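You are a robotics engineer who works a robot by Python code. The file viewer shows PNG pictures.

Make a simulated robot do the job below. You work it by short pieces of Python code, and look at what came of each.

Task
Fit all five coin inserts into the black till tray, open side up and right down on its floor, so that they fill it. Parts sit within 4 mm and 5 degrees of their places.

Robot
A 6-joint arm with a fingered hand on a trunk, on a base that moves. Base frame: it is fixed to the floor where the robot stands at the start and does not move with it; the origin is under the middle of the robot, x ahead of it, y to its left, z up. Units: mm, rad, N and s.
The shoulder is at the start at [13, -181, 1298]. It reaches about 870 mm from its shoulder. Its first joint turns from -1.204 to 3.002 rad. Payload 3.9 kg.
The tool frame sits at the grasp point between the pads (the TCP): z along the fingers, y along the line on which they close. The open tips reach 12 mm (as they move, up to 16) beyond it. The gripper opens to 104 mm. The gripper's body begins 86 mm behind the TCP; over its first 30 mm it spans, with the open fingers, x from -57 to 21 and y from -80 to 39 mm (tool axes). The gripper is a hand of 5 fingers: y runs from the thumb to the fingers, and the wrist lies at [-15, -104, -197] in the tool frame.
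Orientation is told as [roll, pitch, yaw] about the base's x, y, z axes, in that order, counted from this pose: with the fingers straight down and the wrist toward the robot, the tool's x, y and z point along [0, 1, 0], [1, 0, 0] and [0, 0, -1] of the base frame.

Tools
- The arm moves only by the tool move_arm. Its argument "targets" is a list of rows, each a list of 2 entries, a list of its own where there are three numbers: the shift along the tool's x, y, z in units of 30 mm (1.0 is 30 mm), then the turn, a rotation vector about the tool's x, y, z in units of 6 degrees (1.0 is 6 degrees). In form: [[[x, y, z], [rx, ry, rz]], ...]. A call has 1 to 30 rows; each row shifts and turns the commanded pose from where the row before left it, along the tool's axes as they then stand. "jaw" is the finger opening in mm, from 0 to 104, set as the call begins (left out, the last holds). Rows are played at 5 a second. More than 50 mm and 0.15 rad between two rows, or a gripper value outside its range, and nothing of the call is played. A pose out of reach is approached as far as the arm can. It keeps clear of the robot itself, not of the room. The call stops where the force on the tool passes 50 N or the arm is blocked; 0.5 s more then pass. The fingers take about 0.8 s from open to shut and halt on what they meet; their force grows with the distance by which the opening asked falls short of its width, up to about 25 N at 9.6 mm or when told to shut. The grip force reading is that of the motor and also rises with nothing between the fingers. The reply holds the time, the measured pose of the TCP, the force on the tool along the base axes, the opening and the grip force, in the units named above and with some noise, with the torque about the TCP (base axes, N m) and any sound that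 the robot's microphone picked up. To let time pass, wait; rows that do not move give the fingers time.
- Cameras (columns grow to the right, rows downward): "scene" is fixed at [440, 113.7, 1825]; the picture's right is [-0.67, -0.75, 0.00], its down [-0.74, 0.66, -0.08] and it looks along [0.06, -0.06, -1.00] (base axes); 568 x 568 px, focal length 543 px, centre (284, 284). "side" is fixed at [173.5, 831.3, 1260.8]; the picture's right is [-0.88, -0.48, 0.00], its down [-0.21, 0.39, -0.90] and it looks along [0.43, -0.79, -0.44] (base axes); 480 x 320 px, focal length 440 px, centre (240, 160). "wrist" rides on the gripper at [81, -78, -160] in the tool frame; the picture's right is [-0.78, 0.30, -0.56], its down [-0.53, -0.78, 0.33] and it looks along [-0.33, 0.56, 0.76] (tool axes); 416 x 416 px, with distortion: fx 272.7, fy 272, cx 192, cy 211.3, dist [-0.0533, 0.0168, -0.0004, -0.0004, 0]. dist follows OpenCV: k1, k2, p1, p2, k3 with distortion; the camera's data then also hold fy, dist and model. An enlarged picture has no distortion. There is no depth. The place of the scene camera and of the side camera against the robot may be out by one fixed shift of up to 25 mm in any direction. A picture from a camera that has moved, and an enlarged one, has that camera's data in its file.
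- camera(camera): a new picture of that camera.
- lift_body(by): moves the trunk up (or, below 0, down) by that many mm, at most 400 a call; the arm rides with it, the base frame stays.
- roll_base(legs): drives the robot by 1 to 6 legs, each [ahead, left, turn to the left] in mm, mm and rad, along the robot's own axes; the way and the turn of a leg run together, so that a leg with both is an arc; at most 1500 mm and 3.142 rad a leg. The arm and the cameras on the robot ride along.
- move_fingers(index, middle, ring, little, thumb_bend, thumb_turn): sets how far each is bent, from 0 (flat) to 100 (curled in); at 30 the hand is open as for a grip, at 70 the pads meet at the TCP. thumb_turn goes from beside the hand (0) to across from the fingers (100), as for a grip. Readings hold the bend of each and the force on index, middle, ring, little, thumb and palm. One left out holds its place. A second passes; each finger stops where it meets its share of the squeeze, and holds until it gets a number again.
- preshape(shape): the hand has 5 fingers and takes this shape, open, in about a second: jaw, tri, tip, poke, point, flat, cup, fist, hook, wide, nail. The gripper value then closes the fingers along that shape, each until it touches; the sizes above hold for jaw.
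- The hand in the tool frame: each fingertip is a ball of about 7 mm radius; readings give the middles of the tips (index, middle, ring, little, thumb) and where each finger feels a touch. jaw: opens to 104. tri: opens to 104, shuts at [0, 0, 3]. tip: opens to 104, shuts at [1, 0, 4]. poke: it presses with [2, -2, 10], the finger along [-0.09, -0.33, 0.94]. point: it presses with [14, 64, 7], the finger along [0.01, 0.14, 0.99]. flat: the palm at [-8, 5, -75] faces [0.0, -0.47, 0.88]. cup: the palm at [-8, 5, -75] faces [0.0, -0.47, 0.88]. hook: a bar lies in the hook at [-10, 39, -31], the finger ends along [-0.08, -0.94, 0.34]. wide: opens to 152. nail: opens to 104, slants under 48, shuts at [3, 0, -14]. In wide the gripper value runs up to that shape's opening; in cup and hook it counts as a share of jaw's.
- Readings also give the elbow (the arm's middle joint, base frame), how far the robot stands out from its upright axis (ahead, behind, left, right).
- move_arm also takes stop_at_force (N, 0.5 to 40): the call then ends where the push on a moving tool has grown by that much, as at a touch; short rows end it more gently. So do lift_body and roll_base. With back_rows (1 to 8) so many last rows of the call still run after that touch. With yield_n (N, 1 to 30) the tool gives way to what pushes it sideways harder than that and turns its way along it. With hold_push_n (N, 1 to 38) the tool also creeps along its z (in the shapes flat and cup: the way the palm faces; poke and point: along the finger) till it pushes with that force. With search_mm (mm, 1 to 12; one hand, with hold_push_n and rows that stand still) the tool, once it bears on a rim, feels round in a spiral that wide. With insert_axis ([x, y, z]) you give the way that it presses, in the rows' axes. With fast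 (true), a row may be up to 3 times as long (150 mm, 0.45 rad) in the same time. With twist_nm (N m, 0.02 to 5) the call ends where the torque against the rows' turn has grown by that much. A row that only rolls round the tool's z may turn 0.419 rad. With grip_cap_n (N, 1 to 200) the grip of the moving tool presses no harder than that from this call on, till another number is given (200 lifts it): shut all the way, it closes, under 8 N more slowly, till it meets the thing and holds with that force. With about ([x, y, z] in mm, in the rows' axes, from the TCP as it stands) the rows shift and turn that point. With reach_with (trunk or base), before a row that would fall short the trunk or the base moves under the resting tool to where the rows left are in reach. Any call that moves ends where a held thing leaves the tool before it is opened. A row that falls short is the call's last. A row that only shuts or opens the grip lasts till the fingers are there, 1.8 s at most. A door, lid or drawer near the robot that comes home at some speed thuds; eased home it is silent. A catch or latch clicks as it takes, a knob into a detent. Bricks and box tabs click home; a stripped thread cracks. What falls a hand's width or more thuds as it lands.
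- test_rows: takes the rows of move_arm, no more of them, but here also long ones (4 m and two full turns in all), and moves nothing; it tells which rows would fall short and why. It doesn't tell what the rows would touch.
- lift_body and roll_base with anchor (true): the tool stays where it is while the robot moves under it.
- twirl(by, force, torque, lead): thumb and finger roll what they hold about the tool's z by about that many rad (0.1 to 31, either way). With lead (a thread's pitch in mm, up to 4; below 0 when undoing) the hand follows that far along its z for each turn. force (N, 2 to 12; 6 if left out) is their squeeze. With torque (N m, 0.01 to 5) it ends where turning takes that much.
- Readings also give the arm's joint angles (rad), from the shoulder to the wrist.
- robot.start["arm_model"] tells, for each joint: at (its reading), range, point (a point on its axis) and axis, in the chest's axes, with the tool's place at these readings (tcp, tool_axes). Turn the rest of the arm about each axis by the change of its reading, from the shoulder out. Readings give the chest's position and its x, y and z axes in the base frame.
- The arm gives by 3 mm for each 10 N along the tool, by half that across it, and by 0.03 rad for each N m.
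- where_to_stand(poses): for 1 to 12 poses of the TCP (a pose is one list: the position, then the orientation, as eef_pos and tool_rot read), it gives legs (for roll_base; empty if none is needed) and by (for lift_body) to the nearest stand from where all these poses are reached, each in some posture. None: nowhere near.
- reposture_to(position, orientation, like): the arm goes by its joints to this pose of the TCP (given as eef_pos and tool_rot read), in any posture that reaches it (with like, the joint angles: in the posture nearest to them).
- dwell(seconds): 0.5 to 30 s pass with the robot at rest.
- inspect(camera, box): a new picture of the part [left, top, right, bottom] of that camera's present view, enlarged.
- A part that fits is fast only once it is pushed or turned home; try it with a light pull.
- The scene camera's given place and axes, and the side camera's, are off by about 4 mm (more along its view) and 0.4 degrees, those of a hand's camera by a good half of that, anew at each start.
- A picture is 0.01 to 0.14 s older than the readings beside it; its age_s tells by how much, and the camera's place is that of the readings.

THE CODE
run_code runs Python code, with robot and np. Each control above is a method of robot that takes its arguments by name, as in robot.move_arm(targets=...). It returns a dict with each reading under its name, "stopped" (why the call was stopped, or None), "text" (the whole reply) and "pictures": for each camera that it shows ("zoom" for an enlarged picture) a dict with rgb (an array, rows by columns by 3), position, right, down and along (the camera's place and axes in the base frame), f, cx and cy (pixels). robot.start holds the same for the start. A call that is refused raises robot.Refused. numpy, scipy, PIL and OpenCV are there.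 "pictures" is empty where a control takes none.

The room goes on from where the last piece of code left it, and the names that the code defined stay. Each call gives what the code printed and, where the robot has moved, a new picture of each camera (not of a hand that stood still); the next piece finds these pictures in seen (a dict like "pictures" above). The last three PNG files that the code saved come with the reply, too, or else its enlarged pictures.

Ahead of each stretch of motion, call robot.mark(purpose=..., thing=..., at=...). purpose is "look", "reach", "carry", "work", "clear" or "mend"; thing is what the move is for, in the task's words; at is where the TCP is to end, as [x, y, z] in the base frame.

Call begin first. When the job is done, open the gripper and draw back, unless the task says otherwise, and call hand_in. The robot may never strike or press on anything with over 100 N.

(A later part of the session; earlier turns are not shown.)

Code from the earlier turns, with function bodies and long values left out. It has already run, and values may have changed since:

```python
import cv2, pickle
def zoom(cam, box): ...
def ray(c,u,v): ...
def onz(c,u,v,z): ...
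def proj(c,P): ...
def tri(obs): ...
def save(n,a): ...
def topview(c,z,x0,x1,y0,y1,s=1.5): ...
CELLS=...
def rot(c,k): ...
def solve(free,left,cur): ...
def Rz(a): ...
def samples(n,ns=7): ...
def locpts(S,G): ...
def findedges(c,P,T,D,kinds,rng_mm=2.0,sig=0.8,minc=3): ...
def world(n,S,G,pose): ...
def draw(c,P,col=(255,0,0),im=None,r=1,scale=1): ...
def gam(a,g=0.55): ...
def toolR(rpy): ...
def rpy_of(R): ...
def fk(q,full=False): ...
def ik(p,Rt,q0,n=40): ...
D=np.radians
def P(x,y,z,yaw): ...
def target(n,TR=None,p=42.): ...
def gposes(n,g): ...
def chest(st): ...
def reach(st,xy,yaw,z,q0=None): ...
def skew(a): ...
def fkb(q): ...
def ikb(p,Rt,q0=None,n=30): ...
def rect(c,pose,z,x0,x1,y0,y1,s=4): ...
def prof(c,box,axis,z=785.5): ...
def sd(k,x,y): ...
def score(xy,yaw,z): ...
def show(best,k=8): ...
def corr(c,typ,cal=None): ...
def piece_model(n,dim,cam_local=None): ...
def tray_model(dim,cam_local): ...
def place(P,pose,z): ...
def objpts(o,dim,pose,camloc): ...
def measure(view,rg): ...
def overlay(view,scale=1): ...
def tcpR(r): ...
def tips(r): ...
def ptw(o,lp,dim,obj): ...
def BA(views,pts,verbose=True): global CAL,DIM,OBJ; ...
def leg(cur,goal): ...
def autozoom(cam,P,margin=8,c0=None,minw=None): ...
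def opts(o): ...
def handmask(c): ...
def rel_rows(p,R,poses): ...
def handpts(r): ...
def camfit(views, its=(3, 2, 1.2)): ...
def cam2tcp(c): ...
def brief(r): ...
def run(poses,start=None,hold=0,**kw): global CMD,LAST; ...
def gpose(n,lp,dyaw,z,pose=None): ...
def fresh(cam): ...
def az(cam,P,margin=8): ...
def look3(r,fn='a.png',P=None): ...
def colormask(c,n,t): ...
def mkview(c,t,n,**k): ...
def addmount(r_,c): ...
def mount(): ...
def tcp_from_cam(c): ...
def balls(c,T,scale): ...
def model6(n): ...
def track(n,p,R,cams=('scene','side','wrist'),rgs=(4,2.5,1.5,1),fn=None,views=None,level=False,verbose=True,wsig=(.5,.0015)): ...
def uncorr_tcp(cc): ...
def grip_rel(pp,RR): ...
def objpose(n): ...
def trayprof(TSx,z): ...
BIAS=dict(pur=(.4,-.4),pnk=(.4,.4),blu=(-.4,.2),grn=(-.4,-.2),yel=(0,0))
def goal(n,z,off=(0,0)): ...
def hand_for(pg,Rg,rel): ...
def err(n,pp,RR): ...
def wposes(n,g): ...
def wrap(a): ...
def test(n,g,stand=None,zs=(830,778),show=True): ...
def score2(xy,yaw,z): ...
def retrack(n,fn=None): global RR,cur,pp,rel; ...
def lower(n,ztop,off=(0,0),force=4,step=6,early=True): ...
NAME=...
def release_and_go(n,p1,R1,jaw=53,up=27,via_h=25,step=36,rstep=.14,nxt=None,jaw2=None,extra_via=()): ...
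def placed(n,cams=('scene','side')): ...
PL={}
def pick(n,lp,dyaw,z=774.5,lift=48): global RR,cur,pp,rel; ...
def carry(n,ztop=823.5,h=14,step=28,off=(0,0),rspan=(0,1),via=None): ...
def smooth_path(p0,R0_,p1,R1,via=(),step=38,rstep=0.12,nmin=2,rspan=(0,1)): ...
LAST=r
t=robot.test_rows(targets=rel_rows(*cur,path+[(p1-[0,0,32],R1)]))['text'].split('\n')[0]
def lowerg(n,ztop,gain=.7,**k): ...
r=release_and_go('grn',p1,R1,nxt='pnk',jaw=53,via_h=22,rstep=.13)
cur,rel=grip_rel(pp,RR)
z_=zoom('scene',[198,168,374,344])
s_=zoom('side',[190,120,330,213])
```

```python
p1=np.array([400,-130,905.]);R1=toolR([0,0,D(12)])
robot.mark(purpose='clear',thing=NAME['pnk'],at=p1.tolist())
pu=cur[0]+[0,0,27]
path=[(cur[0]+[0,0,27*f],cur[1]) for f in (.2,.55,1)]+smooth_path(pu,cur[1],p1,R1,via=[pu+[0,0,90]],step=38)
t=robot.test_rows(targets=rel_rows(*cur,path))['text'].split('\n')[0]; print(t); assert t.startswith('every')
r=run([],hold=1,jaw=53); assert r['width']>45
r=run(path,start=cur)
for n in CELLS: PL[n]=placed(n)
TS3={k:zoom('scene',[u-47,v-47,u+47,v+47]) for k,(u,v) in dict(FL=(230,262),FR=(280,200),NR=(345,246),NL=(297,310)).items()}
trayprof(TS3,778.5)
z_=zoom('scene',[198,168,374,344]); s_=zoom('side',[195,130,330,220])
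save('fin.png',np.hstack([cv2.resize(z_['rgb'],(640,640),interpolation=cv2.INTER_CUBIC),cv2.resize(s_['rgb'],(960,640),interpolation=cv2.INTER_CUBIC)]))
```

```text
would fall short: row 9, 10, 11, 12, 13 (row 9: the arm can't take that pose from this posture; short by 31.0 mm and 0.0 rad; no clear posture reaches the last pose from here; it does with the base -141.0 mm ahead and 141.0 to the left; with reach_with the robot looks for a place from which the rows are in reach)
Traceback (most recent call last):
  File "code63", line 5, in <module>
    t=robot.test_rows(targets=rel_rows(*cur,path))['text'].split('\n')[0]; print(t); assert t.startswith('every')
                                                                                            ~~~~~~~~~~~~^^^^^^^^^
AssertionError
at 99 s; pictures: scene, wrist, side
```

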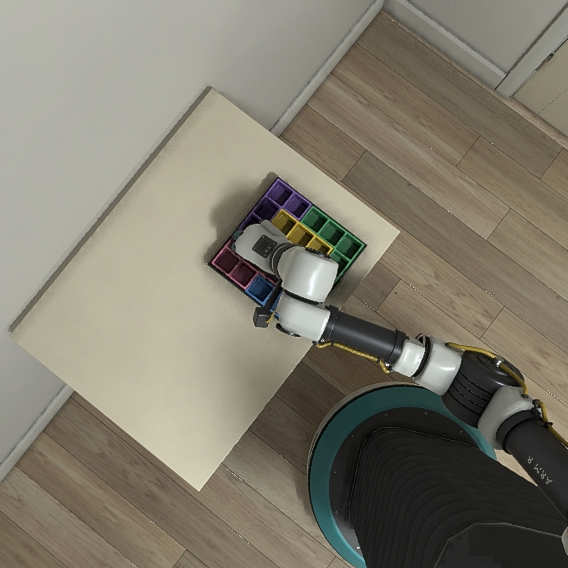

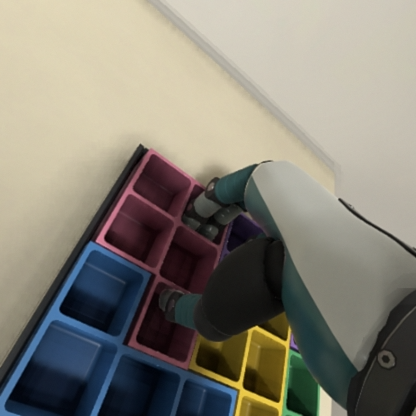

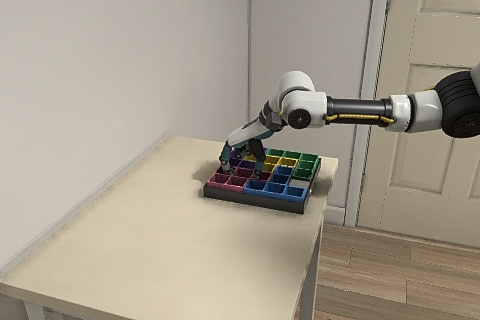

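```python
for p1,yw in (([385,60,905.],22),([400,60,890.],22),([430,70,890.],15)):
    p1=np.array(p1);R1=toolR([0,0,D(yw)])
    path=[(cur[0]+[0,0,27*f],cur[1]) for f in (.2,.55,1)]+smooth_path(pu,cur[1],p1,R1,via=[pu+[0,0,80]],step=38)
    t=robot.test_rows(targets=rel_rows(*cur,path))['text'].split('\n')[0]; print(p1,t[:100])
    if t.startswith('every'): break
assert t.startswith('every')
robot.mark(purpose='clear',thing=NAME['pnk'],at=p1.tolist())
r=run([],hold=1,jaw=53); assert r['width']>45
r=run(path,start=cur)
for n in CELLS: PL[n]=placed(n)
TS3={k:zoom('scene',[u-47,v-47,u+47,v+47]) for k,(u,v) in dict(FL=(230,262),FR=(280,200),NR=(345,246),NL=(297,310)).items()}
trayprof(TS3,778.5)
z_=zoom('scene',[198,168,374,344]); s_=zoom('side',[195,130,330,220])
save('fin.png',np.hstack([cv2.resize(z_['rgb'],(640,640),interpolation=cv2.INTER_CUBIC),cv2.resize(s_['rgb'],(960,640),interpolation=cv2.INTER_CUBIC)]))
```

```text
[385.  60. 905.] every row is in reach
{'t': 100.2, 'stopped': None, 'eef_pos': [572.0, 61.1, 780.8], 'tool_rot': [0.015, 0.001, 0.177], 'contact_force': [0.4, 1.1, -0.5], 'wrist_torque': [0.01, 0.0, 0.0], 'width': 53.8, 'finger_force': 0.1, 'finger forces': [0.1, 0.0, 0.0, 0.1, 0.0, 0.0], 'fingertips': [[9.4, 34.1, 3.7], [-7.5, 33.9, 4.0], [-25.3, -6.9, -59.7], [-35.4, -8.1, -65.1], [0.0, -35.5, 2.7]], 'joint angles': [0.316, 0.485, 0.0, 1.288, 0.258, -0.99, 0.367]}
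{'t': 103.0, 'stopped': None, 'eef_pos': [389.9, 58.9, 904.1], 'tool_rot': [0.003, 0.0, 0.377], 'contact_force': [0.1, 0.5, 0.3], 'wrist_torque': [0.02, 0.01, 0.0], 'width': 53.7, 'finger_force': 0.0, 'finger forces': [0.1, 0.1, 0.0, 0.1, 0.1, 0.1], 'fingertips': [[9.4, 34.1, 3.7], [-7.5, 33.9, 4.0], [-24.9, -6.8, -54.4], [-35.7, -8.0, -62.2], [0.0, -35.5, 2.7]], 'joint angles': [-0.552, 1.307, 0.0, 2.281, 0.37, -0.984, 1.222]}
yel pos [546.83 -29.01 788.5 ] rpy deg [ -0.05   0.13 -80.1 ] [('scene', 112, 0.28), ('side', 112, 0.15)] dcam [0. 0. 0.] [0. 0. 0.]
   from nominal [ 1.02 -0.66  0.4 ] yaw -0.09
pur pos [629.65 -14.73 788.14] rpy deg [ 0.02  0.01 10.02] [('scene', 140, 0.18), ('side', 140, 0.12)] dcam [0. 0. 0.] [0. 0. 0.]
   from nominal [ 1.01 -0.96  0.04] yaw 0.03
blu pos [481.97  88.68 788.6 ] rpy deg [ -0.05   0.06 -79.75] [('scene', 127, 0.34), ('side', 140, 0.17)] dcam [0. 0. 0.] [0. 0. 0.]
   from nominal [-0.42  0.4   0.5 ] yaw 0.26
grn pos [470.32 -85.02 788.26] rpy deg [  0.08  -0.   100.26] [('scene', 131, 0.32), ('side', 136, 0.11)] dcam [0. 0. 0.] [0. 0. 0.]
   from nominal [ 0.02 -0.53  0.16] yaw 0.28
pnk pos [571.71  59.78 788.23] rpy deg [-0.01 -0.   10.14] [('scene', 140, 0.15), ('side', 140, 0.11)] dcam [0. 0. 0.] [0. 0. 0.]
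   from nominal [-1.11 -1.59  0.13] yaw 0.16
far L [(110.23, -11.6), (107.03, -5.7), (105.18, 49.5)]
far R [(110.4, -12.8), (107.23, 30.0), (105.29, 2.9), (104.45, -12.0)]
near L [(-106.94, 3.7), (-110.53, 3.3)]
near R [(-105.21, -20.1), (-107.17, 3.2), (-110.29, 8.7), (-111.51, 3.2)]
left F [(110.53, -28.2), (107.18, -8.4), (105.59, -3.9)]
left N [(110.46, -24.2), (107.16, -8.6), (104.9, 32.9)]
right F [(-103.51, 3.3), (-104.7, 15.0), (-107.45, -26.9), (-110.4, 20.1), (-111.77, 4.9)]
right N [(-104.23, 13.0), (-106.93, -23.2), (-107.79, 2.7), (-110.43, 13.7), (-111.57, 2.7)]
lock x [(-59.59, 26.0), (-62.53, -9.4), (-63.47, 19.7), (-64.55, -10.4), (-67.41, 4.3), (-68.76, 3.3), (-98.98, 5.8), (-101.96, 3.1)]
lock y [(56.42, 2.9), (25.51, -2.8), (24.11, -3.5), (22.88, -11.5), (22.06, 4.2), (21.39, -5.7), (19.07, 16.7), (16.15, -23.8)]
at 103 s; pictures: scene, wrist, side, fin.png
```

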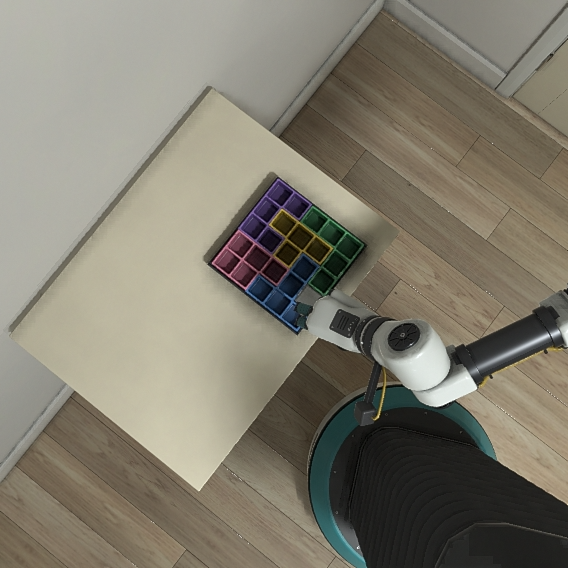

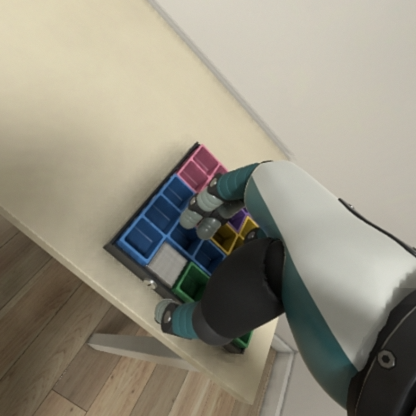

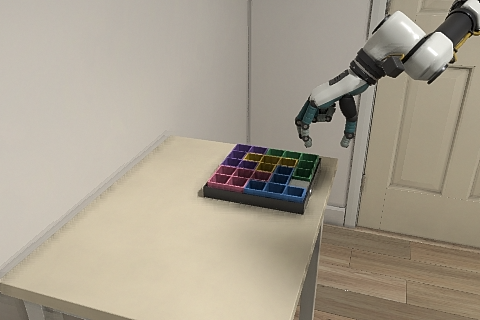

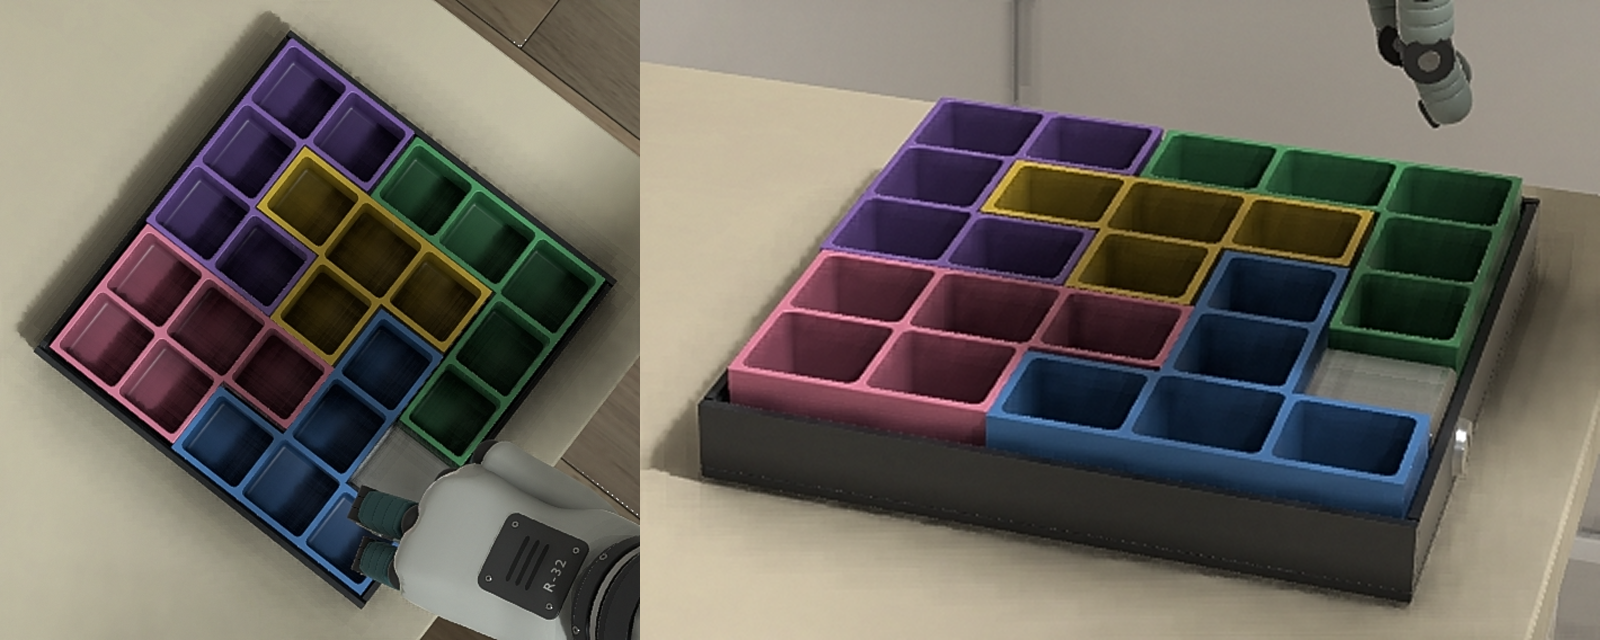

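Request:
hand_in()

```text
Handed in.
```

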